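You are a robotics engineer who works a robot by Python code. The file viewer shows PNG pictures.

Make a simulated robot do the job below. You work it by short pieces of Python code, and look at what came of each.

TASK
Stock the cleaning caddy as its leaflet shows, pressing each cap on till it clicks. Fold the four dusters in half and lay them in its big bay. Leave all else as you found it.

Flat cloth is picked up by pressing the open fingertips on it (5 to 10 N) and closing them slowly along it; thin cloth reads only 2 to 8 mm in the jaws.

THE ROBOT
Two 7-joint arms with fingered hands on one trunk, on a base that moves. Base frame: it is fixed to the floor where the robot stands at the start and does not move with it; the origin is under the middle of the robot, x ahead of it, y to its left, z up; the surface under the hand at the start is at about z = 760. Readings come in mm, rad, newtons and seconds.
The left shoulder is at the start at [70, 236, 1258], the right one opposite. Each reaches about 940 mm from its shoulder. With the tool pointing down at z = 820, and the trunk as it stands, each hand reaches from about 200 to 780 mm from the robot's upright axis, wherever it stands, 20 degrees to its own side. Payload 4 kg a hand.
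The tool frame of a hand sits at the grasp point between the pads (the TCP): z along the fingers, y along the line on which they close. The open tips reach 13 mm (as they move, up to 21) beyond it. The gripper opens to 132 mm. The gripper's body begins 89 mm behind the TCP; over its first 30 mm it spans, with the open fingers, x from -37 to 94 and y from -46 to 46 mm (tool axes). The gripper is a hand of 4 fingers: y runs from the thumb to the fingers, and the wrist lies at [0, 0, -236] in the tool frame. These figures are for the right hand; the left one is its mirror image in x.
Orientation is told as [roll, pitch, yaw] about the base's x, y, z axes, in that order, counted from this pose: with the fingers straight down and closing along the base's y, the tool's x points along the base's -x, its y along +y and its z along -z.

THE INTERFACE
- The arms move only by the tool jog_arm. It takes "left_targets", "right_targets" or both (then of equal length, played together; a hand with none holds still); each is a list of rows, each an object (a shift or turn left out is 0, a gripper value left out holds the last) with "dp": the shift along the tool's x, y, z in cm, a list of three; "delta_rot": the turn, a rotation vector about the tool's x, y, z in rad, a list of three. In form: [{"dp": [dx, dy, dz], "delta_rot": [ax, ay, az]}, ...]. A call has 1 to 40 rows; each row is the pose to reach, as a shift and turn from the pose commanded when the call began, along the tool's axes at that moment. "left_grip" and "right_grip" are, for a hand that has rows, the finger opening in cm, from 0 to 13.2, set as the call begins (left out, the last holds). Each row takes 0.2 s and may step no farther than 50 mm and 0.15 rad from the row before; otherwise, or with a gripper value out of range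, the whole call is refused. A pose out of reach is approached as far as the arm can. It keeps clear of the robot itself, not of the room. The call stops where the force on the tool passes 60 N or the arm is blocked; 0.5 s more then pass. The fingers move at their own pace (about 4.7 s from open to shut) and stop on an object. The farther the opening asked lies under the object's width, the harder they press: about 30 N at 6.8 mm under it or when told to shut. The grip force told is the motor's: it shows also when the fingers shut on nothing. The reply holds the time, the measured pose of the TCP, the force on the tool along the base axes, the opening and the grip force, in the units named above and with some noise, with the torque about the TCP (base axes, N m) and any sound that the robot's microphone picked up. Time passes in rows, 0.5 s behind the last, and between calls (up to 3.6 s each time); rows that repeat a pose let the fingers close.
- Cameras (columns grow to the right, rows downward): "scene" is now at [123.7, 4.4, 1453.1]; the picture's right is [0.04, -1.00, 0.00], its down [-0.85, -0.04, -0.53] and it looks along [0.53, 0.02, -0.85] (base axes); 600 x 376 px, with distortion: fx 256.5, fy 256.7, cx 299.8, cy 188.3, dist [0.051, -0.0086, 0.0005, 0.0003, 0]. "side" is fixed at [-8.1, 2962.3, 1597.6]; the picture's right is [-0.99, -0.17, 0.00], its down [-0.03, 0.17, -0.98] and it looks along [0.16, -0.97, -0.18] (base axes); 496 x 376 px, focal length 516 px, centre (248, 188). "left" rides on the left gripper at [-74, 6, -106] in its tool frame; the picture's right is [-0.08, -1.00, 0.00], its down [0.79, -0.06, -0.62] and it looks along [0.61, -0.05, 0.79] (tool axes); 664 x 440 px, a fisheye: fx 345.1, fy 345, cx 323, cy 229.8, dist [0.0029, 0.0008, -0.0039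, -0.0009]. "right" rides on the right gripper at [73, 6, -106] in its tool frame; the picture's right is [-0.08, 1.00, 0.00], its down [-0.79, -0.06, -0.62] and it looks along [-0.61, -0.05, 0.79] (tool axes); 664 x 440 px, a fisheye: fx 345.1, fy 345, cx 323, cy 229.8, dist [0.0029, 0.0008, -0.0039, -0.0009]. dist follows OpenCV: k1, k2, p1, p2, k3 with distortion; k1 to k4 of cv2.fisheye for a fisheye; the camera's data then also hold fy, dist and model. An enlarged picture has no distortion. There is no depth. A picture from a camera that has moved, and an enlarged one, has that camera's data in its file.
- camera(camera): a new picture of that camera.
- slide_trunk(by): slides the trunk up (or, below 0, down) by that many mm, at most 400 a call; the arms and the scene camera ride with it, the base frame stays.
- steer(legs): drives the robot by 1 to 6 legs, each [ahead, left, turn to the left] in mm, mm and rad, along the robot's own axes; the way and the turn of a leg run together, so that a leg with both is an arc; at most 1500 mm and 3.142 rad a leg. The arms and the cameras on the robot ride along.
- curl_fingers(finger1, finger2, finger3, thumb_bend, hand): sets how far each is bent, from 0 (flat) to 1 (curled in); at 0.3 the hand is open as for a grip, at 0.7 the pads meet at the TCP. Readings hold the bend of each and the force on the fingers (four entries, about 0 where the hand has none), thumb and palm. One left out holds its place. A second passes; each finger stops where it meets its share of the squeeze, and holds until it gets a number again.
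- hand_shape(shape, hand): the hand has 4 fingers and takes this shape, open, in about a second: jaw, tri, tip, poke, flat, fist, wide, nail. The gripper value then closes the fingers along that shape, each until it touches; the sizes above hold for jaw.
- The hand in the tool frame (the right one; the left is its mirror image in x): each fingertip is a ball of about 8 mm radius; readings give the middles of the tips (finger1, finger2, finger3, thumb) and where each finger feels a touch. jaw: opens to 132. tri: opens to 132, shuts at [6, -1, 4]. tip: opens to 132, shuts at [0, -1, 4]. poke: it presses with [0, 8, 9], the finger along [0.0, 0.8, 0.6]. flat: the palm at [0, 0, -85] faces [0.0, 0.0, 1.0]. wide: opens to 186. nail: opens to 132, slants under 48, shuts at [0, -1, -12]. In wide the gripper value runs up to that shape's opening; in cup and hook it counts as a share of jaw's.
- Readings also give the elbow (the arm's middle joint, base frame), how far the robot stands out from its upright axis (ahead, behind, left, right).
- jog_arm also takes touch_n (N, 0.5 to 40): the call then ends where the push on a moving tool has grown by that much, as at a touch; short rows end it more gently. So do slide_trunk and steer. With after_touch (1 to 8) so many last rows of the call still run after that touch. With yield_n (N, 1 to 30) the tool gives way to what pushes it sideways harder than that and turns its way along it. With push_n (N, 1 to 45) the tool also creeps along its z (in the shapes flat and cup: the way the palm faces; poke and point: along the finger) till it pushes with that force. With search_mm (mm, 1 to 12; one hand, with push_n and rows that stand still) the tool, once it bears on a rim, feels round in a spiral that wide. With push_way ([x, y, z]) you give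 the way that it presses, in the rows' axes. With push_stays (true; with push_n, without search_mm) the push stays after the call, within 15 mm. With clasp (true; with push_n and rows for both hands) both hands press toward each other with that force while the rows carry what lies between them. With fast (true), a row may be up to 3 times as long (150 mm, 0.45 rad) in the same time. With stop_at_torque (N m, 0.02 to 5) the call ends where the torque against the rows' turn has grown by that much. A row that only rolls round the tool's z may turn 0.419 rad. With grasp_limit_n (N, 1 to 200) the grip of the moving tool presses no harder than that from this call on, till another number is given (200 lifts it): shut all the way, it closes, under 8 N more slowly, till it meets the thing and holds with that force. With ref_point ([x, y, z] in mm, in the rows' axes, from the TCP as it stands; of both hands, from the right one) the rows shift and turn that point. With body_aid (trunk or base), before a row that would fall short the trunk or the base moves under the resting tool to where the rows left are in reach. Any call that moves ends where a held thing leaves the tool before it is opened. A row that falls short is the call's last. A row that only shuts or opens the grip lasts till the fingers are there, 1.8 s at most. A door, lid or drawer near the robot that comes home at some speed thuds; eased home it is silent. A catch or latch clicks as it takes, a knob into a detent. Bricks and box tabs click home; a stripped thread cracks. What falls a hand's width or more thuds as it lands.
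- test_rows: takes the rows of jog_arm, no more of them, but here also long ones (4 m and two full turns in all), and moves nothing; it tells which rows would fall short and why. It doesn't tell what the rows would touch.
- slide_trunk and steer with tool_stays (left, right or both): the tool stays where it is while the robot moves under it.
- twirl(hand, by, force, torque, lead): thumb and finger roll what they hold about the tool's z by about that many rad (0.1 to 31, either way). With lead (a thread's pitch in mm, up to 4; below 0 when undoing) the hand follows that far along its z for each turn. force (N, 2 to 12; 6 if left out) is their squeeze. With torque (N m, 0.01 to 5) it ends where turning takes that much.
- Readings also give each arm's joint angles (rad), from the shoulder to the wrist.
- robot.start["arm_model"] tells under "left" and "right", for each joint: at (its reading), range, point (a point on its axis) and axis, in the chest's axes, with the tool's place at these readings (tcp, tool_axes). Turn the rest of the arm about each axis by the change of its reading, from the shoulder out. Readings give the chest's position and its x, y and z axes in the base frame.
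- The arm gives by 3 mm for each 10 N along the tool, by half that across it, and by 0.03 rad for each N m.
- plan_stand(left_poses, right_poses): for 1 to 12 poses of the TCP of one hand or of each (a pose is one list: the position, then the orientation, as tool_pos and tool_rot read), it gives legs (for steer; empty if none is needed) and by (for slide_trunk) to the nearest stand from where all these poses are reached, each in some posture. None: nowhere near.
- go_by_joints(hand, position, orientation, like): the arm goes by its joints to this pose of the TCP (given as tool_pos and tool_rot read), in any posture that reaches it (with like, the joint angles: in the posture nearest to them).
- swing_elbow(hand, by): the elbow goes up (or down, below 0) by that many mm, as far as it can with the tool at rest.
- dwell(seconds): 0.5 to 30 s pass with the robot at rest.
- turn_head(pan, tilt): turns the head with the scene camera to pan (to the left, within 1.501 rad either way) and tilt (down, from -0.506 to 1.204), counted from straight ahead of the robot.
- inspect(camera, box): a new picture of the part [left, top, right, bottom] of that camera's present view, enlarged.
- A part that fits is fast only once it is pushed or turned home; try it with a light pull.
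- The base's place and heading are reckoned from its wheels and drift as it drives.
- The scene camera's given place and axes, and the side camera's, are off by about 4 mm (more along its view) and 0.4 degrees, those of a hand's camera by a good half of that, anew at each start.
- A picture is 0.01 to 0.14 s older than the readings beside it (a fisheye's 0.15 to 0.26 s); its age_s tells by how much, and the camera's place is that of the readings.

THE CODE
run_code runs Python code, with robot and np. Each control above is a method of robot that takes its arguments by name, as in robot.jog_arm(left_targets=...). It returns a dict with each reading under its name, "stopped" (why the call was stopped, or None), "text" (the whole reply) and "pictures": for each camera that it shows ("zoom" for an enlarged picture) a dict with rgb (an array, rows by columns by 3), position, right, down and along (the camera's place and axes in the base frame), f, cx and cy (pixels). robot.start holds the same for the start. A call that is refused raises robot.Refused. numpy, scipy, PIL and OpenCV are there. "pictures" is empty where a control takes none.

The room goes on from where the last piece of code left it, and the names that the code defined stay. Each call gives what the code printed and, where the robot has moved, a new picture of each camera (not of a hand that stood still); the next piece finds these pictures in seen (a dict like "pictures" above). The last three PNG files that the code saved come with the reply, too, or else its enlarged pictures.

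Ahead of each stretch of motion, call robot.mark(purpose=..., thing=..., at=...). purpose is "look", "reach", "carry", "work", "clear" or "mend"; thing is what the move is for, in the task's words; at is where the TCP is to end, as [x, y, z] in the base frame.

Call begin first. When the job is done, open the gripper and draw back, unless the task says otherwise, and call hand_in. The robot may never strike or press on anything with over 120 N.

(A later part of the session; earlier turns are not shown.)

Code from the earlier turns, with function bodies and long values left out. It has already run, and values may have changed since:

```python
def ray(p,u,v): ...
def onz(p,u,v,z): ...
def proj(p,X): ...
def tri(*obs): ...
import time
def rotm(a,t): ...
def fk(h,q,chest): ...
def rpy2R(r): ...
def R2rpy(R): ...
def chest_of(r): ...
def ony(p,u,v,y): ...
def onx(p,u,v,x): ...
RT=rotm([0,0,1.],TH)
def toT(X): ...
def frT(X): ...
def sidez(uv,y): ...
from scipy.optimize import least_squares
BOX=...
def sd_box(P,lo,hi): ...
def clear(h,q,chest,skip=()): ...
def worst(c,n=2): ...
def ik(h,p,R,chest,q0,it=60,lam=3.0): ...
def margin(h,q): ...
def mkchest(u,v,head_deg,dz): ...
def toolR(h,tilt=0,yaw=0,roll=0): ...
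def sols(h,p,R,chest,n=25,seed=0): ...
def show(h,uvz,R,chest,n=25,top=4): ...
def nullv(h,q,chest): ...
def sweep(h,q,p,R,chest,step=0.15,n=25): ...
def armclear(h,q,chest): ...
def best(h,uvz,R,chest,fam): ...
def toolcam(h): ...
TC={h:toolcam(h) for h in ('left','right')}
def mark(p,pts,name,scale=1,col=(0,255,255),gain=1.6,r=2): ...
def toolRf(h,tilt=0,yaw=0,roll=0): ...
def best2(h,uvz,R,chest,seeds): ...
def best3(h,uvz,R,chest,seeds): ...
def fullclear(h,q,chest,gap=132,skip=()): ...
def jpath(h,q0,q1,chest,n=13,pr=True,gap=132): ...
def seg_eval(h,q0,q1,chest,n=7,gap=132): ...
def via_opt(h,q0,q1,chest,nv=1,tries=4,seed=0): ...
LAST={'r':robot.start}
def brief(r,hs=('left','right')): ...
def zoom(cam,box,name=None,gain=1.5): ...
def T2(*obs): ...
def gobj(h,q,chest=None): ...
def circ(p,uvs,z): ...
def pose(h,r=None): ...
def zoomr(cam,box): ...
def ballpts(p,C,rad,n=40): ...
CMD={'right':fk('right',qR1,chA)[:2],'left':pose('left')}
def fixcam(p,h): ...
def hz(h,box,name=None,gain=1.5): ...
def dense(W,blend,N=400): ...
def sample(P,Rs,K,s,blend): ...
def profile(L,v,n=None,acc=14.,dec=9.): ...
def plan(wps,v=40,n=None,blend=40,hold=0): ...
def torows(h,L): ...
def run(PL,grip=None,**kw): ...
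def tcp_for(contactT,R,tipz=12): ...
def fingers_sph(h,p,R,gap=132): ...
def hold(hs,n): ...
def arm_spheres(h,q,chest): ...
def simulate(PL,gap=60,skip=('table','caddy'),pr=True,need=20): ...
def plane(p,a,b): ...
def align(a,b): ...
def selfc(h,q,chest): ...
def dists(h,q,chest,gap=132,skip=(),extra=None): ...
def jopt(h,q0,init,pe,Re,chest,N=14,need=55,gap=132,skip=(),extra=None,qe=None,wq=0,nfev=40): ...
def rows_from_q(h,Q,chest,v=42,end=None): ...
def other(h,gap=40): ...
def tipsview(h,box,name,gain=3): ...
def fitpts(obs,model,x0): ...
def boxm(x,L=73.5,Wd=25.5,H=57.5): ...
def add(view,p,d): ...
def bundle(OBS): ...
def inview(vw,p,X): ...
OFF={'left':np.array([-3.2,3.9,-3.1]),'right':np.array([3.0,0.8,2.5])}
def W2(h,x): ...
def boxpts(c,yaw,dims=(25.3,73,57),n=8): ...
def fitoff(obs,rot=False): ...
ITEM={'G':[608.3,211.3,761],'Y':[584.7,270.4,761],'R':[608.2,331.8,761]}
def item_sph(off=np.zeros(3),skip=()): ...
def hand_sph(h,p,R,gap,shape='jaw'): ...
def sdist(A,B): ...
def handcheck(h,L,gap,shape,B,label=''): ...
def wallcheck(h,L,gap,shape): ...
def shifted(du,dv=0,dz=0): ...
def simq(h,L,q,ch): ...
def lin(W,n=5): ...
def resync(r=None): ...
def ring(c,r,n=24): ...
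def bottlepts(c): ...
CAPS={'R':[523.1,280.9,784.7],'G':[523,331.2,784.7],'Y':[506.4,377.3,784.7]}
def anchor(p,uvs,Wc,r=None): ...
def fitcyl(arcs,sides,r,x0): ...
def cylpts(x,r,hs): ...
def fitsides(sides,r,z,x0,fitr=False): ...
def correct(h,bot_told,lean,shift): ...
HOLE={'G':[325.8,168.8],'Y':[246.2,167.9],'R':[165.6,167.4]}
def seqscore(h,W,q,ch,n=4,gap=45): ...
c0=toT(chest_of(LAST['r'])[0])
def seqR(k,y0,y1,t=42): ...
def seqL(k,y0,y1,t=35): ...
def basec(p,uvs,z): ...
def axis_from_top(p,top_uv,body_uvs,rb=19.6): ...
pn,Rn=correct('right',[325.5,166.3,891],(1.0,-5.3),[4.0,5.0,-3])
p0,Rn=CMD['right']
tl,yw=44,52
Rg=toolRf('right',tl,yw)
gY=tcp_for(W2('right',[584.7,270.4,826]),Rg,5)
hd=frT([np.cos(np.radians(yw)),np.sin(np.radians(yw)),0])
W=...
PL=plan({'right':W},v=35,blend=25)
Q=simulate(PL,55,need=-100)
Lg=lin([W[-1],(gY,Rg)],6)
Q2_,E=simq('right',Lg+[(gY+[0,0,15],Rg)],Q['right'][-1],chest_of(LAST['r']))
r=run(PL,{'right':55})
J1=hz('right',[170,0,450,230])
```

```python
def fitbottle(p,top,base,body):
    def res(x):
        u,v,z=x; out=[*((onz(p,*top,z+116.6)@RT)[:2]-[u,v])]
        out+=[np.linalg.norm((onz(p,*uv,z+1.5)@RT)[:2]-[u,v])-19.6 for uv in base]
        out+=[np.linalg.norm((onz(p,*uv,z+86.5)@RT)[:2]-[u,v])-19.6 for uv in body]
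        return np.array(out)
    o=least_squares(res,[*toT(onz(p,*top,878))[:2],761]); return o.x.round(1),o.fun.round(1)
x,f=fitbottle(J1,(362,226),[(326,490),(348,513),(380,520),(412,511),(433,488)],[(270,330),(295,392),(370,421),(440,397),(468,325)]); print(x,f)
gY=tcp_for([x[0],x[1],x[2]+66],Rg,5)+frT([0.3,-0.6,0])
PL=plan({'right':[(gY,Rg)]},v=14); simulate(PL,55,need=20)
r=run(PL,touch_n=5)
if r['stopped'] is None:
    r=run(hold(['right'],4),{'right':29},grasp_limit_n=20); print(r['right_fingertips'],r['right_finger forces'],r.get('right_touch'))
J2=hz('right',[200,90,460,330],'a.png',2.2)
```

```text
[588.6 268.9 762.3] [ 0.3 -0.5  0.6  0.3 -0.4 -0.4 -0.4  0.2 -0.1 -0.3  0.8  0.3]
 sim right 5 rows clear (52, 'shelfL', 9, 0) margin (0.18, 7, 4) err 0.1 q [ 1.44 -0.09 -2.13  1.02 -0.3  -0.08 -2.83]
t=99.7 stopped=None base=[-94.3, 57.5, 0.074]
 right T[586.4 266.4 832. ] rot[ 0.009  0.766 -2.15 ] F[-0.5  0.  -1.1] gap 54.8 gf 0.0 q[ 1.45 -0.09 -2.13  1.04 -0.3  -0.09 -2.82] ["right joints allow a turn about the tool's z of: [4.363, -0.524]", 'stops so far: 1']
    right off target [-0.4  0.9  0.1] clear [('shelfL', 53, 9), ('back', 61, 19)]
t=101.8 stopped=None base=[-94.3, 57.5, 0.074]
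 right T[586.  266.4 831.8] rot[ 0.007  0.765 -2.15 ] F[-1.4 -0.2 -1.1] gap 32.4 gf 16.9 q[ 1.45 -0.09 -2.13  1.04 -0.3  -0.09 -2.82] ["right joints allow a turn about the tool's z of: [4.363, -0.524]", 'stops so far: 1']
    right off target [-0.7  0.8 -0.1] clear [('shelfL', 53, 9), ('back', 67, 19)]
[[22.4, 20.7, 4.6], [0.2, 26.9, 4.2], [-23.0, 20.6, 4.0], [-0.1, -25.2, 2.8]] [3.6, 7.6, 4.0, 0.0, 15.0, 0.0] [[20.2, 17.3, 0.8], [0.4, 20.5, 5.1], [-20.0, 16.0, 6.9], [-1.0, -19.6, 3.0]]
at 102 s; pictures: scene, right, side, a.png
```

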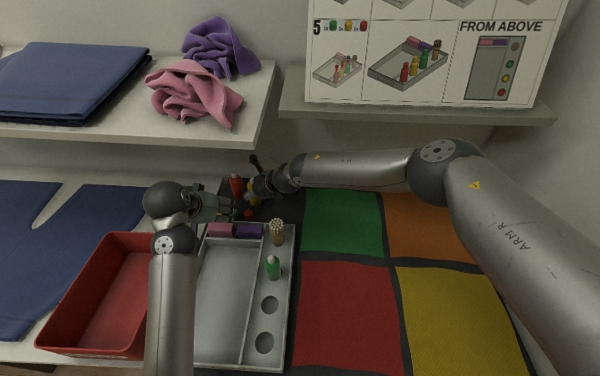

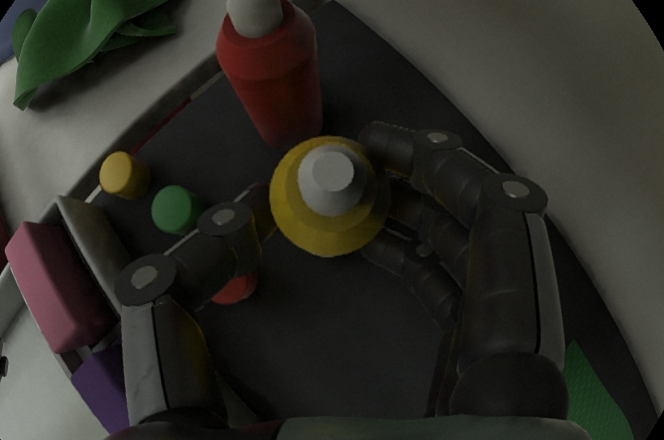

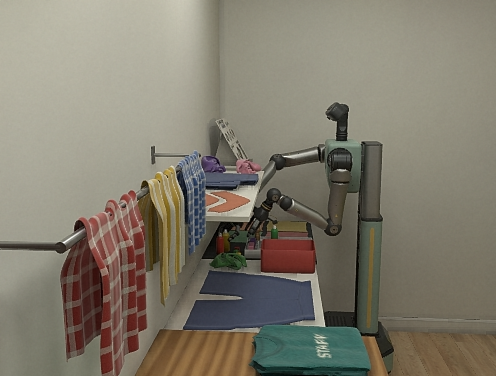

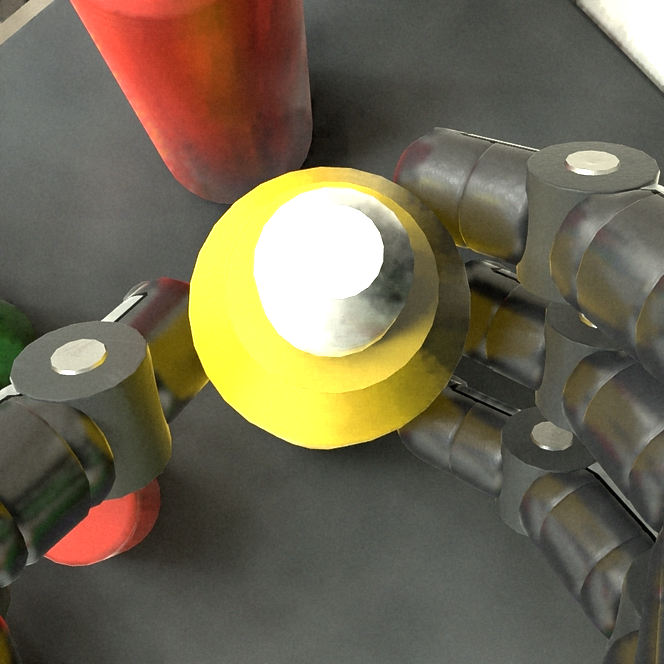

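```python
cb,T=axis_from_top(J2,(336,251),[(189,305),(330,167),(470,308),(330,449),(230,408),(430,408)]); print(cb,T)
del ITEM['Y']
p0,_=CMD['right']; Rh=toolRf('right',44,55)
ph=tcp_for([250.1,170.6,828+40],Rh,5)
W=[(p0+frT([-2,-3,14]),Rg),(frT([555,170,862]),Rg),(frT([490,85,885]),Rg),(frT([295,88,898]),Rh),(ph+frT([0,0,20]),Rh),(ph,Rh)]
PL=plan({'right':W},v=38,blend=28); Q=simulate(PL,40,need=20)
handcheck('right',PL['right'],40,'jaw',item_sph(OFF['right']),'items'); handcheck('right',PL['right'],40,'jaw',other('left',58),'left hand')
print([sdist(np.array([[*(p+R[:,2]*5-[0,0,z]),20] for z in (-30,0,25,50)]),item_sph(OFF['right']))[0] for p,R in PL['right']])
robot.mark(purpose='carry',thing='yellow bottle',at=ph.tolist())
r=run(PL); print(r['right_fingertips'],r['right_finger forces'])
K2=hz('right',[100,30,500,430],'b.png',2.0)
```

```text
[589.1 265.7 851.5] [589.811 264.226 882.   ]
 sim right 18 rows clear (31, 'rwall', 5, 11) margin (0.08, 7, 11) err 0.2 q [ 1.53  0.22 -2.21  2.3  -0.33 -1.01 -2.65]
   items [40, 48, 48, 41, 29, 28, 35, 40, 38, 53, 48, 53, 63, 42, 34, 35, 31, 30] (28.7, 20, 12)
   left hand [47, 51, 67, 91, 113, 133, 158, 166, 165, 166, 173, 185, 170, 140, 112, 96, 98, 100] (47.1, 19, 17)
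[32.2, 48.3, 80.8, 94.3, 77.5, 64.9, 61.5, 52.9, 41.5, 44.6, 48.1, 41.1, 39.5, 30.6, 32.8, 39.8, 40.7, 40.7]
t=105.9 stopped=None base=[-94.3, 57.5, 0.074]
 right T[247.8 168.8 871. ] rot[-0.004  0.768 -2.103] F[-0.7  0.2 -1.9] gap 31.8 gf 12.1 q[ 1.53  0.22 -2.21  2.31 -0.34 -1.01 -2.64] ["right joints allow a turn about the tool's z of: [6.283, -0.873]", 'stops so far: 1']
    right off target [-0.3  1.  -0.6] clear [('chest', 75, 12), ('shelfL', 102, 5)]
[[22.7, 20.1, 5.2], [-0.6, 26.8, 6.6], [-23.0, 20.6, 4.0], [0.5, -25.4, 3.4]] [2.1, 6.5, 1.7, 0.0, 9.5, 0.1]
at 106 s; pictures: scene, right, side, b.png
```

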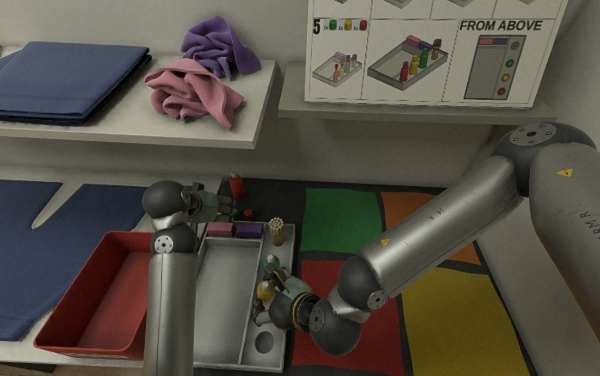

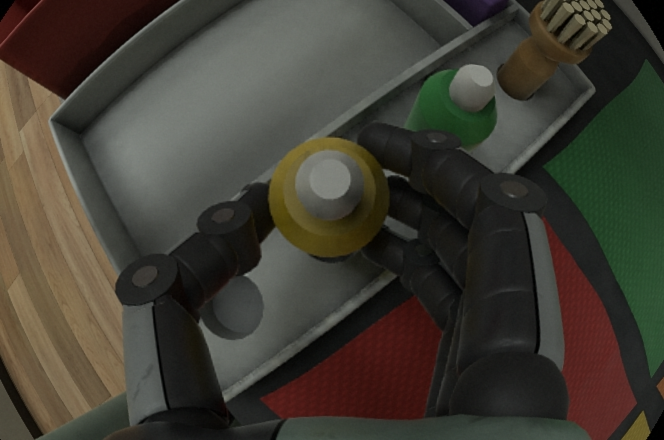

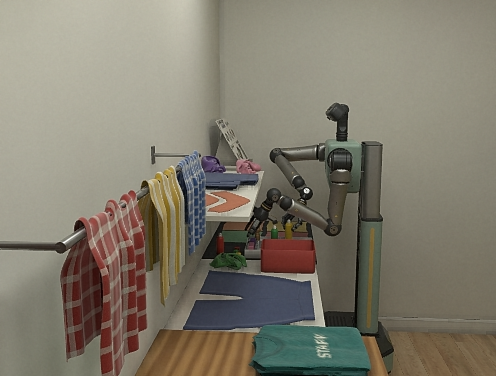

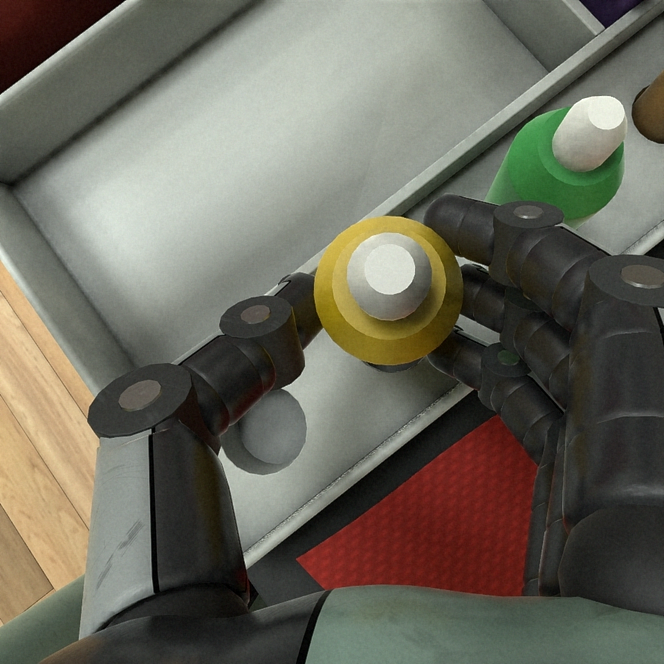

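```python
c3,r3,_=circ(K2,[(306,432),(291,396),(294,463),(263,474),(232,463),(219,432)],792); print(c3,r3)
h2=c3+[80.2,0.5]; e=onz(K2,390,372,792)@RT; print('h2',h2,'edge dist',np.linalg.norm(e[:2]-h2))
cb,T=axis_from_top(K2,(390,268),[(314.5,290),(389,215.5),(463.5,290),(389,365),(336,343),(442,343)]); print(cb,T)
lean=(T[:2]-cb[:2])/30.5*100*0.9; print(lean)
pn,Rn=correct('right',cb,lean,[*(h2-cb[:2]),-2])
PL=plan({'right':[(pn,Rn)]},v=8); PL['right']+= [(pn-[0,0,z],Rn) for z in (4,8,12,17,22,27,32,36,39)]; simulate(PL,40,need=20)
r=run(PL,{'right':25},touch_n=4); print(r['right_fingertips'],r['right_finger forces'])
```

```text
[169.2 169.7] 21.54
h2 [249.4 170.2] edge dist 21.816769040648076
[250.7 168.2 890. ] [250.457 165.639 920.5  ]
[-0.718 -7.558]
 sim right 13 rows clear (75, 'chest', 12, 3) margin (0.21, 4, 0) err 0.1 q [ 1.48  0.14 -2.23  2.21 -0.42 -1.   -2.59]
t=109.1 stopped=stopped in row 13 (right hand): the force on the tool changed by as much as was asked; the commanded pose now lies on the row's line, as far along as the tool got base=[-94.3, 57.5, 0.074]
 right T[246.5 168.9 837.3] rot[ 0.054  0.703 -2.064] F[-0.4  0.3 -1.1] gap 31.2 gf 20.1 q[ 1.49  0.14 -2.21  2.23 -0.47 -1.01 -2.55] ["right joints allow a turn about the tool's z of: [6.283, -0.873]", 'stops so far: 1', "stopped in row 13 (right hand): the force on the tool changed by as much as was asked; the commanded pose now lies on the row's line, as far along as the tool got"]
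    right off target [-0.1  0.5  6.6] clear [('chest', 85, 12), ('shelfL', 98, 5)]
[[22.7, 20.1, 5.2], [0.3, 27.1, 5.6], [-22.8, 19.3, 4.1], [0.3, -24.9, 2.9]] [3.9, 9.9, 4.1, 0.0, 17.6, 0.0]
at 109 s; pictures: scene, right, side
```

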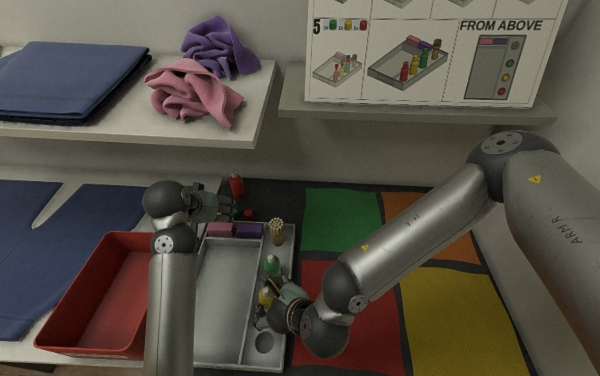

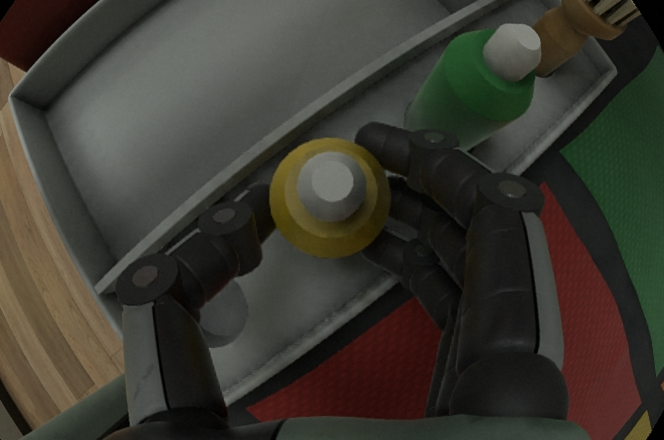

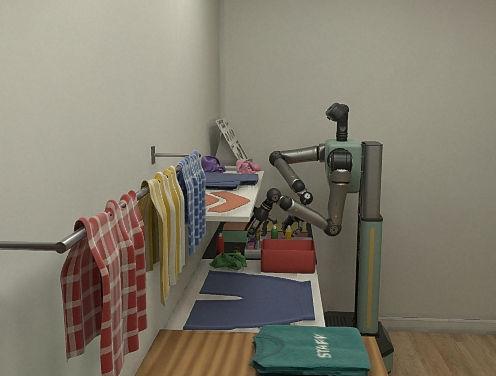

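```python
ITEM['Y']=[246.2,167.9,765]
CMD['right']=(pose('right')[0]+frT([0.1,-0.5,0]),Rn)
print('thumb',onx(TC['right'],197,218,10),onx(TC['right'],225,215,10),onx(TC['right'],127,285,12),onx(TC['right'],145,275,12))
print('f1',onx(TC['right'],476,140,32),onx(TC['right'],428,136,32),onx(TC['right'],544,195,33),onx(TC['right'],509,187,33))
qL=np.array(LAST['r']['left_joint angles']); qR=np.array(LAST['r']['right_joint angles']); ch0=chest_of(LAST['r'])
Rg=toolRf('right',44,52); hd=frT([np.cos(np.radians(52)),np.sin(np.radians(52)),0])
gR=tcp_for(W2('right',[608.2,331.8,827]),Rg,5)
WR=[CMD['right'],(frT([240,115,925]),Rn),(frT([430,90,925]),Rg),(frT([545,165,880]),Rg),(gR-hd*48+frT([0,0,14]),Rg),(gR,Rg),(gR+[0,0,14],Rg),(frT([555,170,862]),Rg),(frT([490,85,885]),Rg)]
print('R now',seqscore('right',WR,qR,ch0))
Q_,E=simq('right',lin(WR,4),qR,ch0); print([int(armclear('right',q,ch0)) for q in Q_[3::4]],Q_[19].round(2)); qR2=Q_[-1]
for u,v,dz in [(-200,100,0),(-230,100,0),(-230,60,0),(-230,30,0),(-200,30,0),(-230,60,50),(-260,60,0),(-260,60,-50)]:
    ch=shifted(u-c0[0],v-c0[1],dz); a=fk('right',qR2,ch)[:2]; Rh=toolRf('right',44,55)
    s1=seqscore('right',[a,(frT([230,88,898]),Rh),(frT([166,167,890]),Rh),(frT([166,167,836]),Rh)],qR2,ch)
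    print((u,v,dz),'h3',s1)
    for key,R in (([505,377,780],toolR('left',0,0)),([523,281,780],toolR('left',0,0)),([326,168,920],toolR('left',0,0)),([166,167,920],toolR('left',0,0)),([166,167,890],toolR('left',0,0))):
        p=frT(key); q,e=ik('left',p,R,ch,[0.8,0.8,-1.2,1.7,-1.0,-0.9,0.5])
        if e>0.5: q,e=ik('left',p,R,ch,[1.9,0.5,-1.7,1.8,-1.1,0,1.4])
        if e>0.5: print('    ',key,'none'); continue
        ok=[qq for qq in sweep('left',q,p,R,ch,0.12,25) if dists('left',qq,ch,40,('table','caddy','gcloth'))[0].min()>22 and margin('left',qq)[:6].min()>0.05]
        print('    ',key,len(ok),(ok[0].round(1),ok[-1].round(1)) if ok else '')
```

```text
thumb [ 10.    -42.535 -14.448] [ 10.    -32.289 -13.944] [ 12.    -54.665 -47.655] [ 12.    -49.964 -43.697]
f1 [ 32.     48.98  -13.821] [ 32.     34.332 -10.479] [ 33.     54.001 -46.65 ] [ 33.     45.988 -42.798]
R now (23, 0, 0.02, 2, 0)
[64, 23, 39, 50, 57, 46, 46, 37] [ 1.29 -0.38 -2.05  0.47 -0.4   0.11 -2.98]
(-200, 100, 0) h3 (52, 0, 0.0, 7, 0)
     [505, 377, 780] 25 (array([ 1. , -0. ,  0.1,  0.4,  0.8, -1.4, -2.4]), array([ 1.2,  0.2, -0.3,  0.1, -0.9, -1.1, -0.8]))
     [523, 281, 780] 17 (array([ 1.2, -0.1,  0.1,  0.1,  0.5, -1.2, -1.9]), array([ 1.2, -0. , -0.2,  0.2, -0.5, -1.3, -1. ]))
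     [326, 168, 920] 0 
     [166, 167, 920] 13 (array([ 2.3, -0. , -2.5,  2.3, -0.4,  0.2,  2. ]), array([ 1.7,  0.4, -1.8,  2.2, -1.4, -0. ,  1.8]))
     [166, 167, 890] 12 (array([ 2.2,  0. , -2.5,  2.2, -0.5,  0.1,  1.9]), array([ 1.6,  0.4, -1.8,  2.2, -1.4, -0.1,  1.8]))
(-230, 100, 0) h3 (46, 0, 0.0, 7, 0)
     [505, 377, 780] none
     [523, 281, 780] none
     [326, 168, 920] 0 
     [166, 167, 920] 12 (array([ 2.3,  0.1, -2.5,  2.2, -0.5,  0.2,  1.9]), array([ 1.7,  0.4, -1.8,  2.1, -1.4,  0. ,  1.7]))
     [166, 167, 890] 12 (array([ 2.2,  0.1, -2.5,  2.1, -0.6,  0.1,  1.9]), array([ 1.6,  0.4, -1.8,  2.1, -1.4, -0.1,  1.7]))
(-230, 60, 0) h3 (30, 0, 0.07, 7, 0)
     [505, 377, 780] none
     [523, 281, 780] none
     [326, 168, 920] 0 
     [166, 167, 920] 11 (array([ 2.2,  0.2, -2.5,  2.2, -0.7,  0.2,  1.8]), array([ 1.7,  0.5, -1.8,  2.2, -1.4, -0. ,  1.6]))
     [166, 167, 890] 11 (array([ 2.1,  0.2, -2.5,  2.2, -0.7,  0.1,  1.7]), array([ 1.6,  0.5, -1.8,  2.1, -1.4, -0.1,  1.6]))
(-230, 30, 0) h3 (32, 0, 0.16, 7, 0)
     [505, 377, 780] none
     [523, 281, 780] none
     [326, 168, 920] 0 
     [166, 167, 920] 11 (array([ 2.2,  0.3, -2.5,  2.2, -0.7,  0.1,  1.7]), array([ 1.7,  0.6, -1.8,  2.2, -1.4, -0. ,  1.6]))
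     [166, 167, 890] 11 (array([ 2.1,  0.3, -2.5,  2.2, -0.7,  0.1,  1.7]), array([ 1.6,  0.6, -1.8,  2.2, -1.4, -0.1,  1.5]))
(-200, 30, 0) h3 (35, 0, 0.2, 7, 0)
     [505, 377, 780] 24 (array([ 1.2,  0.1,  0.3,  0.1,  0.7, -1.2, -2.4]), array([ 1.1,  0.3, -0.1,  0.1, -0.7, -1.2, -1. ]))
     [523, 281, 780] 19 (array([ 1.2, -0. ,  0.2,  0.1,  0.5, -1.2, -2.1]), array([ 1.2,  0.1, -0.1,  0.1, -0.5, -1.2, -1.1]))
     [326, 168, 920] 0 
     [166, 167, 920] 11 (array([ 2.3,  0.3, -2.5,  2.3, -0.7,  0.1,  1.8]), array([ 1.7,  0.6, -1.8,  2.3, -1.4, -0. ,  1.7]))
     [166, 167, 890] 11 (array([ 2.2,  0.3, -2.5,  2.3, -0.7,  0. ,  1.7]), array([ 1.6,  0.6, -1.8,  2.3, -1.4, -0.1,  1.6]))
(-230, 60, 50) h3 (62, 0, 0.02, 7, 0)
     [505, 377, 780] none
     [523, 281, 780] none
     [326, 168, 920] 0 
     [166, 167, 920] 11 (array([ 2.1,  0.2, -2.5,  2.2, -0.7,  0. ,  1.7]), array([ 1.5,  0.5, -1.8,  2.1, -1.4, -0.1,  1.6]))
     [166, 167, 890] 11 (array([ 2. ,  0.2, -2.5,  2.1, -0.7, -0. ,  1.7]), array([ 1.4,  0.5, -1.8,  2.1, -1.4, -0.2,  1.5]))
(-260, 60, 0) h3 (32, 0, 0.06, 7, 0)
     [505, 377, 780] none
     [523, 281, 780] none
     [326, 168, 920] 0 
     [166, 167, 920] 11 (array([ 2.2,  0.2, -2.5,  2.1, -0.7,  0.2,  1.7]), array([ 1.7,  0.5, -1.8,  2.1, -1.4,  0. ,  1.5]))
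     [166, 167, 890] 11 (array([ 2.1,  0.2, -2.5,  2.1, -0.7,  0.1,  1.7]), array([ 1.6,  0.5, -1.8,  2. , -1.4, -0.1,  1.5]))
(-260, 60, -50) h3 (29, 0, 0.24, 7, 0)
     [505, 377, 780] none
     [523, 281, 780] none
     [326, 168, 920] 0 
     [166, 167, 920] 11 (array([ 2.4,  0.2, -2.5,  2.2, -0.7,  0.3,  1.7]), array([ 1.8,  0.5, -1.8,  2.1, -1.4,  0.1,  1.6]))
     [166, 167, 890] 11 (array([ 2.3,  0.2, -2.5,  2.1, -0.7,  0.3,  1.7]), array([ 1.7,  0.5, -1.8,  2.1, -1.4,  0.1,  1.5]))
at 109 s; pictures: none, as the robot has not moved
```

```python
BOT={'G':HOLE['G'],'Y':HOLE['Y'],'R':HOLE['R']}
def posescore(h,W,q,ch,gap=40):
    out=[]; 
    Q_,E=simq(h,lin(W,3),q,ch)
    for qq in Q_[2::3]:
        d=dists(h,qq,ch,gap,('table','caddy','back','gcloth'))[0].min(); out.append(min(d/30,margin(h,qq).min()/0.15))
    return (min(out) if E<1 else -1),out
res=[]
for u in (-260,-210,-160):
  for v in (90,150,210):
    for hd_ in (0,15,30):
      for dz in (0,-80):
        ch=mkchest(u,v,hd_,dz); Rm=toolRf('right',35,40)
        q,e=ik('right',frT([430,90,925]),Rm,ch,[1.6,0.3,-2.1,1.7,-0.4,-0.4,-2.5]); mid=(frT([430,90,925]),Rm)
        if e>1: continue
        sc=[]
        Ra=toolRf('right',44,40); sc.append(posescore('right',[mid,(frT([606,329,831]),Ra),(frT([600,325,846]),Ra),mid,(frT([166,167,890]),toolRf('right',44,48)),(frT([166,167,836]),toolRf('right',44,48))],q,ch)[0])
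        for k in 'RGY':
            Ra=toolRf('right',28,35); Rb_=toolRf('right',28,45); c=CAPS[k]
            sc.append(posescore('right',[mid,(frT([c[0],c[1],830]),Ra),(frT([c[0],c[1],780]),Ra),mid,(frT([*BOT[k],930]),Rb_),(frT([*BOT[k],885]),Rb_)],q,ch)[0])
        res.append((min(sc),(u,v,hd_,dz),np.round(sc,1)))
res.sort(key=lambda x:-x[0])
for x in res[:12]: print(x)
```

```text
(-1, (-260, 90, 0, 0), array([-1, -1, -1, -1]))
(-1, (-260, 90, 0, -80), array([-1, -1, -1, -1]))
(-1, (-260, 90, 15, 0), array([-1, -1, -1, -1]))
(-1, (-260, 90, 15, -80), array([-1. ,  0.6, -1. , -1. ]))
(-1, (-260, 90, 30, 0), array([-1. , -1. , -0.1,  0.4]))
(-1, (-260, 90, 30, -80), array([-1. , -1. ,  0.1,  0.4]))
(-1, (-260, 150, 0, 0), array([-1, -1, -1, -1]))
(-1, (-260, 150, 0, -80), array([-1, -1, -1, -1]))
(-1, (-260, 150, 15, 0), array([-1. ,  0.2, -1. , -1. ]))
(-1, (-260, 150, 15, -80), array([-1. , -1. ,  0.5,  0.8]))
(-1, (-260, 150, 30, 0), array([-1. , -1. , -0.4, -0.1]))
(-1, (-260, 150, 30, -80), array([-1. , -1. , -0.2,  0.1]))
at 109 s; pictures: none, as the robot has not moved
```

```python
for i,nm in enumerate(['bottleR','capR','capG','capY']):
    print(nm,[(x[1],x[2].tolist()) for x in sorted(res,key=lambda x:-x[2][i])[:4]])
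def detail(h,W,q,ch,gap=40):
    Q_,E=simq(h,lin(W,3),q,ch)
    for qq,(p,R) in zip(Q_[2::3],W[1:]):
        d=dists(h,qq,ch,gap,('table','caddy','back','gcloth'))[0]; print('   ',toT(p),qq.round(2),int(d.min()),int(d.argmin()),'err',np.linalg.norm(fk(h,qq,ch)[0]-p).round(1))
for stand in [(-210,150,15,-80),(-160,150,15,0)]:
    ch=mkchest(*stand); q,e=ik('right',frT([430,90,925]),Rm,ch,[1.6,0.3,-2.1,1.7,-0.4,-0.4,-2.5]); print(stand,q.round(2))
    Ra=toolRf('right',44,40); detail('right',[mid,(frT([606,329,831]),Ra),(frT([600,325,846]),Ra),mid,(frT([166,167,890]),toolRf('right',44,48)),(frT([166,167,836]),toolRf('right',44,48))],q,ch)
    Ra=toolRf('right',28,35); Rb_=toolRf('right',28,45); c=CAPS['Y']
    detail('right',[mid,(frT([c[0],c[1],830]),Ra),(frT([c[0],c[1],780]),Ra),mid,(frT([*BOT['R'],930]),Rb_),(frT([*BOT['R'],885]),Rb_)],q,ch)
```

```text
bottleR [((-160, 90, 15, 0), [0.0, -1.0, -0.6, 0.0]), ((-260, 90, 0, 0), [-1, -1, -1, -1]), ((-260, 90, 0, -80), [-1, -1, -1, -1]), ((-260, 90, 15, 0), [-1, -1, -1, -1])]
capR [((-260, 90, 15, -80), [-1.0, 0.6, -1.0, -1.0]), ((-210, 150, 0, -80), [-1.0, 0.4, -1.0, -1.0]), ((-260, 210, 0, -80), [-1.0, 0.3, -1.0, -1.0]), ((-160, 90, 0, -80), [-1.0, 0.3, -1.0, -1.0])]
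capG [((-260, 150, 15, -80), [-1.0, -1.0, 0.5, 0.8]), ((-210, 210, 0, -80), [-1.0, -1.0, 0.4, 0.2]), ((-210, 90, 15, -80), [-1.0, 0.0, 0.3, 0.1]), ((-260, 210, 15, -80), [-1.0, -1.0, 0.2, 0.5])]
capY [((-260, 150, 15, -80), [-1.0, -1.0, 0.5, 0.8]), ((-260, 210, 15, -80), [-1.0, -1.0, 0.2, 0.5]), ((-260, 90, 30, 0), [-1.0, -1.0, -0.1, 0.4]), ((-260, 90, 30, -80), [-1.0, -1.0, 0.1, 0.4])]
(-210, 150, 15, -80) [ 2.06  0.96 -2.2   2.02 -0.74 -0.18 -2.59]
    [606. 329. 831.] [ 1.57  0.16 -2.13  0.91 -0.42 -0.01 -2.64] 44 1 err 0.0
    [600. 325. 846.] [ 1.61  0.2  -2.12  0.99 -0.44 -0.03 -2.62] 35 1 err 0.1
    [430.  90. 925.] [ 2.06  0.96 -2.2   2.02 -0.74 -0.18 -2.59] 95 2 err 0.0
    [166. 167. 890.] [ 0.76  0.74 -0.97  2.51 -1.47 -0.91 -2.41] 116 5 err 57.4
    [166. 167. 836.] [ 0.06  0.51 -0.41  2.51 -1.47 -1.11 -3.  ] 85 5 err 27.0
    [506.4 377.3 830. ] [ 1.67 -0.04 -2.13  0.93 -0.79  0.07 -2.37] 7 1 err 0.1
    [506.4 377.3 780. ] [ 1.57 -0.07 -2.16  0.85 -0.72  0.06 -2.39] 45 1 err 0.0
    [430.  90. 925.] [ 2.08  0.96 -2.23  2.03 -0.73 -0.17 -2.58] 95 2 err 0.0
    [165.6 167.4 930. ] [ 1.71  0.58 -1.54  2.51 -1.47 -0.26 -1.73] 124 7 err 29.3
    [165.6 167.4 885. ] [ 1.57  0.58 -1.61  2.51 -1.47 -0.47 -1.75] 128 8 err 23.1
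(-160, 150, 15, 0) [ 1.92  0.98 -2.29  2.13 -0.59 -0.39 -2.63]
    [606. 329. 831.] [ 1.47  0.19 -2.16  1.03 -0.32 -0.18 -2.63] 36 1 err 0.0
    [600. 325. 846.] [ 1.5   0.23 -2.15  1.11 -0.34 -0.2  -2.62] 28 1 err 0.1
    [430.  90. 925.] [ 1.92  0.98 -2.3   2.13 -0.59 -0.39 -2.63] 95 0 err 0.0
    [166. 167. 890.] [ 1.41  0.27 -2.25  2.51 -1.47 -1.44 -1.32] 42 5 err 30.6
    [166. 167. 836.] [ 1.38  0.18 -2.38  2.46 -1.46 -1.52 -1.21] 40 5 err 0.0
    [506.4 377.3 830. ] [ 1.55 -0.02 -2.13  1.06 -0.73 -0.11 -2.32] -17 1 err 0.0
    [506.4 377.3 780. ] [ 1.45 -0.06 -2.17  0.94 -0.66 -0.11 -2.36] 13 1 err 0.0
    [430.  90. 925.] [ 1.96  0.96 -2.34  2.14 -0.56 -0.39 -2.62] 95 2 err 0.0
    [165.6 167.4 930. ] [ 1.56  0.35 -1.82  2.51 -1.47 -0.63 -1.5 ] 89 5 err 38.4
    [165.6 167.4 885. ] [ 1.44  0.37 -1.92  2.51 -1.47 -0.86 -1.51] 66 5 err 18.0
at 109 s; pictures: none, as the robot has not moved
```

```python
CAPYAW={'R':30,'G':55,'Y':35}
def leftseq(t,yb,yc):
    Ra=toolR('left',35,0); Rb_=toolR('left',35,yb)
    W=[(frT([540,332,860]),Ra),(frT([605,332,831]),Ra),(frT([595,332,850]),Ra),(frT([450,320,905]),Ra),(frT([250,290,905]),Rb_),(frT([166,167,890]),Rb_),(frT([166,167,836]),Rb_),(frT([150,230,930]),Rb_)]
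    for k in 'RGY':
        Ra=toolR('left',t,CAPYAW[k]); Rb_=toolR('left',t,yc); c=CAPS[k]
        W+=[(frT([400,300,870]),toolR('left',t,10)),(frT([c[0],c[1],840]),Ra),(frT([c[0],c[1],782]),Ra),(frT([c[0],c[1],845]),Ra),(frT([380,300,860]),toolR('left',t,10)),(frT([BOT[k][0],230,925]),Rb_),(frT([*BOT[k],925]),Rb_),(frT([*BOT[k],888]),Rb_),(frT([BOT[k][0],230,925]),Rb_)]
    return W
res=[]
t0=time.time()
for t in (15,20):
 for u in (-200,-170):
  for v in (20,100):
    for dz in (0,70,140):
      for yc in (-20,15):
        ch=mkchest(u,v,0,dz); W=[fk('left',qL,ch)[:2]]+leftseq(t,0,yc)
        Q_,E=simq('left',lin(W,3),qL,ch)
        D=np.array([dists('left',qq,ch,40,('table','caddy','back','gcloth'))[0] for qq in Q_[2::3]]); M=np.array([margin('left',qq) for qq in Q_[2::3]])
        res.append((round(min(D.min()/30,M.min()/0.15) if E<1 else -E/100,2),t,(u,v,dz),yc,int(D.min()),np.unravel_index(D.argmin(),D.shape),round(M.min(),2),np.unravel_index(M.argmin(),M.shape),round(E)))
res.sort(key=lambda x:-x[0])
for x in res[:14]: print(*[tuple(int(i) for i in a) if isinstance(a,tuple) else a for a in x])
print(time.time()-t0)
```

```text
-0.02 20 (-200, 100, 70) 15 24 (20, 1) 0.0 (7, 2) 2
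-0.04 15 (-200, 100, 70) 15 22 (11, 1) 0.0 (7, 2) 4
-0.04 15 (-170, 20, 140) -20 -38 (5, 6) 0.0 (5, 1) 4
-0.17 15 (-170, 100, 70) -20 27 (10, 8) 0.0 (7, 2) 17
-0.17 20 (-170, 100, 70) -20 20 (10, 8) 0.0 (7, 2) 17
-0.17 20 (-170, 100, 70) 15 20 (10, 8) 0.0 (7, 2) 17
-0.19 15 (-170, 100, 70) 15 27 (10, 8) 0.0 (7, 2) 19
-0.2 20 (-200, 20, 70) -20 -17 (4, 8) 0.0 (7, 2) 20
-0.2 20 (-200, 20, 140) -20 -17 (34, 8) 0.0 (34, 1) 20
-0.27 15 (-200, 20, 70) -20 -33 (20, 1) 0.0 (7, 2) 27
-0.3 20 (-200, 100, 70) -20 -7 (21, 8) 0.0 (7, 2) 30
-0.36 15 (-170, 20, 70) -20 -23 (4, 8) 0.0 (4, 1) 36
-0.36 15 (-170, 20, 70) 15 -23 (4, 8) 0.0 (4, 1) 36
-0.36 20 (-170, 20, 70) -20 -23 (4, 8) 0.0 (4, 1) 36
20.564680814743042
at 109 s; pictures: none, as the robot has not moved
```

```python
ch=mkchest(-200,100,0,70); W=[fk('left',qL,ch)[:2]]+leftseq(17,0,15)
Q_,E=simq('left',lin(W,3),qL,ch)
for qq,(p,R) in zip(Q_[2::3],W[1:]):
    d=dists('left',qq,ch,40,('table','caddy','back','gcloth'))[0]; print(toT(p).round(),qq.round(2),int(d.min()),int(d.argmin()),'elb',toT(fk('left',qq,ch)[2][3]).round(),'err',np.linalg.norm(fk('left',qq,ch)[0]-p).round(1))
```

```text
[540. 332. 860.] [ 0.45 -0.07  0.06  1.28  0.14 -1.11 -1.77] 38 8 elb [  46.  311. 1031.] err 0.0
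[605. 332. 831.] [ 0.7  -0.06  0.1   0.79  0.1  -0.88 -1.74] 50 8 elb [ 115.  317. 1084.] err 0.0
[595. 332. 850.] [ 0.65 -0.06  0.09  0.94  0.12 -0.97 -1.75] 46 8 elb [ 101.  315. 1071.] err 0.0
[450. 320. 905.] [ 0.21 -0.04 -0.05  1.73  0.25 -1.33 -1.78] 39 8 elb [-29. 318. 996.] err 0.1
[250. 290. 905.] [-0.22  0.43 -0.5   2.31  0.56 -1.38 -1.47] 68 4 elb [-175.  467. 1009.] err 0.0
[166. 167. 890.] [ 0.84  0.64 -1.9   2.32  0.37 -1.65 -0.11] 83 5 elb [  81.  517. 1123.] err 0.0
[166. 167. 836.] [ 0.85  0.6  -2.    2.18  0.34 -1.54  0.01] 113 5 elb [  86.  507. 1120.] err 0.0
[150. 230. 930.] [ 1.37  0.56 -2.57  2.51  0.97 -1.64 -0.18] 52 5 elb [ 159.  504. 1242.] err 2.3
[400. 300. 870.] [ 0.46  0.11 -0.53  1.46  1.46 -1.71 -2.36] 44 1 elb [  46.  356. 1031.] err 0.0
[523. 281. 840.] [ 0.84 -0.27  0.08  0.67  0.97 -1.07 -1.89] 33 8 elb [ 137.  244. 1127.] err 0.0
[523. 281. 782.] [ 0.86 -0.25  0.16  0.46  0.76 -0.91 -1.69] 37 8 elb [ 144.  254. 1133.] err 0.0
[523. 281. 845.] [ 0.84 -0.27  0.07  0.68  1.   -1.07 -1.91] 29 1 elb [ 137.  243. 1128.] err 0.0
[380. 300. 860.] [ 0.41  0.14 -0.56  1.53  1.47 -1.71 -2.33] 48 4 elb [  29.  367. 1022.] err 0.0
[166. 230. 925.] [ 0.65  0.68 -1.54  2.37  1.09 -2.   -0.85] 85 5 elb [  42.  529. 1098.] err 0.0
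[166. 167. 925.] [ 0.3   0.44 -1.11  2.3   0.42 -2.01 -0.57] 85 5 elb [ -23.  456. 1021.] err 0.1
[166. 167. 888.] [ 0.25  0.46 -1.13  2.23  0.43 -1.89 -0.57] 93 5 elb [ -38.  462. 1018.] err 0.0
[166. 230. 925.] [ 0.18  0.58 -0.97  2.39  0.51 -1.95 -0.75] 77 5 elb [ -61.  502. 1032.] err 0.0
[400. 300. 870.] [ 0.32  0.09 -0.34  1.62  0.66 -1.65 -1.72] 44 1 elb [   3.  356. 1008.] err 0.0
[523. 331. 840.] [ 0.84 -0.11 -0.21  0.63  0.74 -1.3  -1.12] 46 1 elb [ 145.  291. 1123.] err 0.0
[523. 331. 782.] [ 0.92 -0.12 -0.13  0.33  0.52 -1.07 -0.91] 51 8 elb [ 159.  288. 1144.] err 0.1
[523. 331. 845.] [ 0.86 -0.12 -0.2   0.62  0.8  -1.29 -1.18] 41 1 elb [ 147.  287. 1127.] err 0.0
[380. 300. 860.] [ 0.29  0.12 -0.42  1.65  0.91 -1.65 -1.9 ] 48 4 elb [  -5.  364. 1006.] err 0.0
[326. 230. 925.] [ 0.47  0.36 -0.9   1.9   0.98 -1.96 -1.39] 81 1 elb [  37.  432. 1040.] err 0.1
[326. 169. 925.] [ 0.55  0.26 -1.01  1.82  0.95 -1.96 -1.26] 73 8 elb [  60.  397. 1045.] err 0.0
[326. 169. 888.] [ 0.47  0.22 -0.98  1.75  0.98 -1.86 -1.32] 67 8 elb [  40.  385. 1030.] err 0.0
[326. 230. 925.] [ 0.47  0.35 -0.9   1.9   0.98 -1.96 -1.39] 81 1 elb [  36.  432. 1040.] err 0.0
[400. 300. 870.] [ 0.36  0.1  -0.42  1.58  0.98 -1.66 -1.97] 44 1 elb [  18.  357. 1015.] err 0.1
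[506. 377. 840.] [ 0.7  -0.08 -0.04  0.91  0.87 -1.28 -1.76] 46 8 elb [ 114.  306. 1085.] err 0.0
[506. 377. 782.] [ 0.71 -0.11  0.09  0.74  0.71 -1.09 -1.66] 44 8 elb [ 116.  299. 1088.] err 0.0
[506. 377. 845.] [ 0.7  -0.08 -0.05  0.92  0.89 -1.29 -1.78] 46 8 elb [ 115.  306. 1086.] err 0.0
[380. 300. 860.] [ 0.34  0.13 -0.48  1.6   1.16 -1.67 -2.09] 48 4 elb [   9.  365. 1012.] err 0.2
[246. 230. 925.] [ 0.48  0.54 -1.14  2.15  1.03 -2.01 -1.16] 108 8 elb [  25.  488. 1058.] err 0.0
[246. 168. 925.] [ 0.49  0.38 -1.15  2.08  0.82 -2.01 -0.96] 89 8 elb [  36.  438. 1042.] err 0.0
[246. 168. 888.] [ 0.42  0.37 -1.14  2.01  0.85 -1.9  -1.  ] 87 8 elb [  16.  434. 1030.] err 0.0
[246. 230. 925.] [ 0.39  0.51 -1.02  2.16  0.88 -1.98 -1.11] 105 8 elb [   4.  479. 1043.] err 0.0
at 109 s; pictures: none, as the robot has not moved
```

```python
def leftseq(t,yb,yc,tb=28):
    Ra=toolR('left',tb,0); Rb_=toolR('left',tb,yb)
    W=[(frT([540,332,860]),Ra),(frT([605,332,835]),Ra),(frT([595,332,850]),Ra),(frT([500,320,900]),Ra),(frT([260,280,900]),Rb_),(frT([166,167,885]),Rb_),(frT([166,167,840]),Rb_),(frT([170,175,905]),Rb_),(frT([260,270,895]),Rb_)]
    for k in 'RGY':
        Ra=toolR('left',t,CAPYAW[k]); Rb_=toolR('left',t,yc); c=CAPS[k]
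        W+=[(frT([400,290,865]),toolR('left',t,10)),(frT([c[0],c[1],835]),Ra),(frT([c[0],c[1],782]),Ra),(frT([c[0],c[1],845]),Ra),(frT([390,290,860]),toolR('left',t,10)),(frT([BOT[k][0]+15,230,910]),Rb_),(frT([*BOT[k],912]),Rb_),(frT([*BOT[k],888]),Rb_),(frT([*BOT[k],915]),Rb_)]
    return W
res=[]
for u,v,dz in [(-170,130,70),(-170,170,70),(-185,130,70),(-200,130,40),(-185,170,40),(-160,130,110),(-160,170,110),(-200,170,40)]:
    for yc in (-15,0,15):
        ch=mkchest(u,v,0,dz); W=[fk('left',qL,ch)[:2]]+leftseq(19,0,yc)
        Q_,E=simq('left',lin(W,3),qL,ch)
        D=np.array([dists('left',qq,ch,40,('table','caddy','back','gcloth'))[0] for qq in Q_[2::3]]); M=np.array([margin('left',qq) for qq in Q_[2::3]])
        res.append((round(min(D.min()/30,M.min()/0.15) if E<1 else -E/100,2),(u,v,dz),yc,int(D.min()),np.unravel_index(D.argmin(),D.shape),round(M.min(),2),np.unravel_index(M.argmin(),M.shape),round(E)))
res.sort(key=lambda x:-x[0])
for x in res[:10]: print(*[tuple(int(i) for i in a) if isinstance(a,tuple) else a for a in x])
p0,Rn=CMD['right']
W=[(p0-Rn[:,2]*25+frT([0,0,12]),Rn),(frT([240,110,925]),toolRf('right',36,45)),(frT([330,20,925]),toolRf('right',20,15)),(frT([380,-50,900]),toolRf('right',8,-10))]
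PL=plan({'right':W},v=35,blend=25); PL['right']=[CMD['right']]*5+PL['right']; Q=simulate(PL,55,need=-100)
handcheck('right',PL['right'],55,'jaw',item_sph(OFF['right']),'items'); print([int(armclear('right',q,ch0)) for q in Q['right']])
```

```text
0.51 (-170, 130, 70) -15 15 (3, 1) 0.1 (14, 3) 0
0.51 (-170, 130, 70) 0 15 (3, 1) 0.1 (17, 5) 0
0.51 (-170, 170, 70) -15 15 (3, 1) 0.15 (14, 3) 0
0.51 (-185, 130, 70) -15 15 (3, 1) 0.13 (14, 3) 0
0.51 (-185, 130, 70) 0 15 (3, 1) 0.11 (17, 5) 0
0.51 (-200, 130, 40) -15 15 (3, 1) 0.09 (17, 5) 0
0.51 (-160, 130, 110) -15 15 (3, 1) 0.17 (14, 3) 0
0.51 (-160, 130, 110) 0 15 (3, 1) 0.19 (14, 3) 0
0.51 (-160, 170, 110) -15 15 (3, 1) 0.2 (20, 1) 0
0.51 (-160, 170, 110) 0 15 (3, 1) 0.15 (35, 5) 0
 sim right 21 rows clear (59, 'chest', 12, 8) margin (0.03, 4, 9) err 0.1 q [ 1.74  0.48 -1.93  2.02 -1.27 -0.12 -1.46]
   items [4, 4, 4, 4, 4, 5, 10, 21, 36, 47, 55, 69, 86, 97, 107, 117, 130, 140, 145, 149, 150] (4.9, 11, 23)
[88, 88, 88, 88, 88, 83, 70, 60, 59, 68, 86, 106, 127, 117, 106, 93, 81, 72, 66, 63, 62]
at 109 s; pictures: none, as the robot has not moved
```

```python
W=[(p0-Rn[:,2]*22+frT([0,0,14]),Rn),(frT([262,112,915]),toolRf('right',36,45)),(frT([340,20,915]),toolRf('right',20,15)),(frT([385,-60,885]),toolRf('right',6,-15))]
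PL=plan({'right':W},v=35,blend=25); PL['right']=[CMD['right']]*5+PL['right']; Q=simulate(PL,55,need=45)
handcheck('right',PL['right'],55,'jaw',item_sph(OFF['right']),'items')
ch=shifted(0,0,110); print('after trunk',worst(fullclear('left',qL,ch,58)),worst(fullclear('right',Q['right'][-1],ch,58)))
ch=shifted(-72,72,0); print('after drive',worst(fullclear('left',qL,ch,58)),worst(fullclear('right',Q['right'][-1],ch,58)))
ch=shifted(-72,72,110); print('after both',worst(fullclear('left',qL,ch,58)),worst(fullclear('right',Q['right'][-1],ch,58)))
robot.mark(purpose='clear',thing='yellow bottle',at=W[-1][0].tolist())
r=run(PL,{'right':55})
```

```text
sim right 21 rows clear (58, 'rwall', 5, 20) margin (0.1, 4, 8) err 0.2 q [ 1.71  0.5  -1.95  1.97 -1.25 -0.11 -1.44]
   items [4, 4, 4, 4, 4, 4, 12, 11, 25, 40, 56, 74, 85, 97, 107, 120, 133, 141, 149, 154, 156] (4.9, 11, 23)
after trunk [('shelfU', 1, 13), ('chest', 62, 4)] [('shelfL', 42, 15), ('rwall', 58, 5)]
after drive [('bin', -4, 29), ('caddy', 53, 26)] [('caddy', 92, 29), ('table', 107, 26)]
after both [('shelfU', 33, 17), ('chest', 62, 4)] [('shelfL', 97, 15), ('rwall', 130, 5)]
t=114.8 stopped=None base=[-94.3, 57.5, 0.074]
 right T[384.  -60.5 885. ] rot[-0.002  0.11   2.962] F[-0.3 -0.2  0.2] gap 54.4 gf 0.1 q[ 1.74  0.49 -1.98  1.99 -1.22 -0.1  -1.42] ["right joints allow a turn about the tool's z of: [4.363, -1.745]", 'stops so far: 1']
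    right off target [-1.  -0.5  0. ] clear [('rwall', 57, 5), ('shelfL', 84, 11)]
at 115 s; pictures: scene, right, side
```

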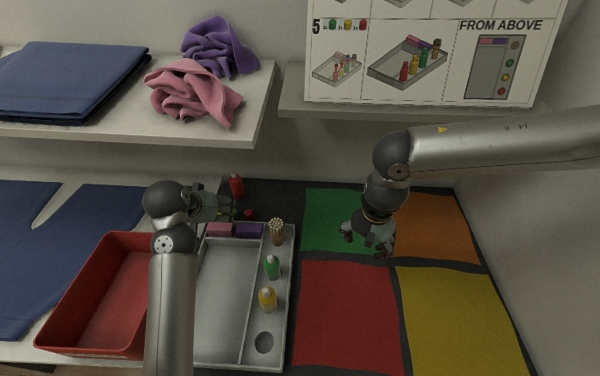

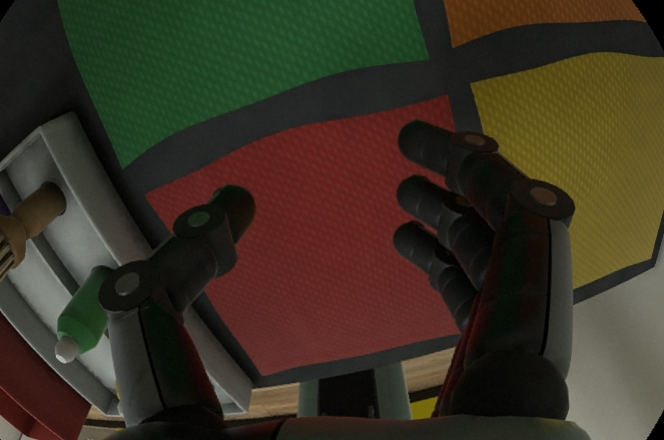

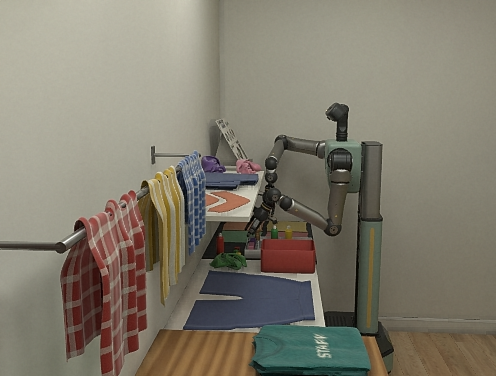

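```python
qL=np.array(LAST['r']['left_joint angles']); pl,Rl=fk('left',qL,chest_of(LAST['r']))[:2]; q=qL; out=[]
for s in [(0,0,z) for z in np.linspace(0,110,5)]+[(-72*t,72*t,110) for t in (0.25,0.5,0.75,1)]:
    ch=shifted(*s); q,e=ik('left',pl,Rl,ch,q); out.append(int(dists('left',q,ch,58,('table','caddy'))[0].min()))
print(out,q.round(2))
if min(out)>20:
    robot.mark(purpose='reach',thing='red bottle',at=frT([605,332,835]).tolist())
    r=robot.slide_trunk(by=110,tool_stays='left'); brief(r)
    if r['stopped'] is None:
        r=robot.steer(legs=[[-72,72,0.005]],tool_stays='left'); brief(r)
    resync(); print(toT(r['chest position']))
```

```text
[38, 32, 26, 19, 12, 22, 28, 32, 34] [ 0.09 -0.07 -0.08  1.75  0.34 -1.27 -1.85]
at 115 s; pictures: none, as the robot has not moved
```

```python
for order in ([(0,0,z) for z in np.linspace(0,110,5)]+[(-72*t,72*t,110) for t in (0.25,0.5,0.75,1)],[(-72*t,72*t,0) for t in (0,0.25,0.5,0.75,1)]+[(-72,72,z) for z in np.linspace(0,110,5)[1:]]):
    q=qL; out=[]
    for s in order:
        ch=shifted(*s); q,e=ik('left',pl,Rl,ch,q); d=dists('left',q,ch,58,('table','caddy'))[0]; out.append((int(d.min()),int(d.argmin())))
    print(out,q.round(2))
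print([k for k in BOX if k not in ('table','caddy')],'chest col head upper')
```

```text
[(38, 10), (32, 10), (26, 10), (19, 10), (12, 10), (22, 10), (28, 10), (32, 10), (34, 10)] [ 0.09 -0.07 -0.08  1.75  0.34 -1.27 -1.85]
[(38, 10), (45, 10), (49, 10), (40, 5), (37, 5), (50, 5), (50, 5), (48, 10), (46, 10)] [ 0.08  0.   -0.1   1.76  0.15 -1.28 -1.62]
['back', 'rwall', 'shelfU', 'shelfL', 'leaf', 'bin', 'gcloth'] chest col head upper
at 115 s; pictures: none, as the robot has not moved
```

```python
robot.mark(purpose='reach',thing='red bottle',at=frT([605,332,835]).tolist())
r=robot.steer(legs=[[-72,72,0.005]],tool_stays='left'); brief(r)
if r['stopped'] is None:
    r=robot.slide_trunk(by=110,tool_stays='left'); brief(r)
resync(); print(toT(r['chest position']))
H1=hz('left',[200,80,460,300]); 
mark(H1,np.vstack([bottlepts(W2('left',ITEM['R']))]+[ring(W2('left',c),13.5) for c in CAPS.values()]),'a.png',gain=2.2,r=1)
```

```text
t=117.3 stopped=None base=[-167.5, 125.7, 0.08]
 left T[450.4 344.6 884.8] rot[ 0.     0.553 -3.063] F[ 0.4 -0.8  0.5] gap 58.4 gf 0.1 q[ 0.2   0.06 -0.16  1.95  0.17 -1.59 -1.57]
 right T[314.3  15.  885.4] rot[0.    0.108 2.967] F[ 0.3 -0.2  0. ] gap 54.4 gf 0.1 q[ 1.74  0.49 -1.98  1.99 -1.22 -0.1  -1.42] ['stops so far: 1']
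t=119.4 stopped=None base=[-167.3, 125.6, 0.08]
 left T[451.1 343.9 884.8] rot[-0.004  0.553 -3.067] F[ 0.3 -0.7  0.1] gap 58.4 gf 0.2 q[ 0.09  0.01 -0.12  1.75  0.15 -1.28 -1.61]
 right T[314.9  14.1 994.6] rot[-0.002  0.108  2.967] F[-0.2 -0.2  0.2] gap 54.4 gf 0.1 q[ 1.74  0.49 -1.98  1.99 -1.22 -0.1  -1.42] ['stops so far: 1']
[-155.9  138.9 1366.1]
at 119 s; pictures: scene, right, side, a.png
```

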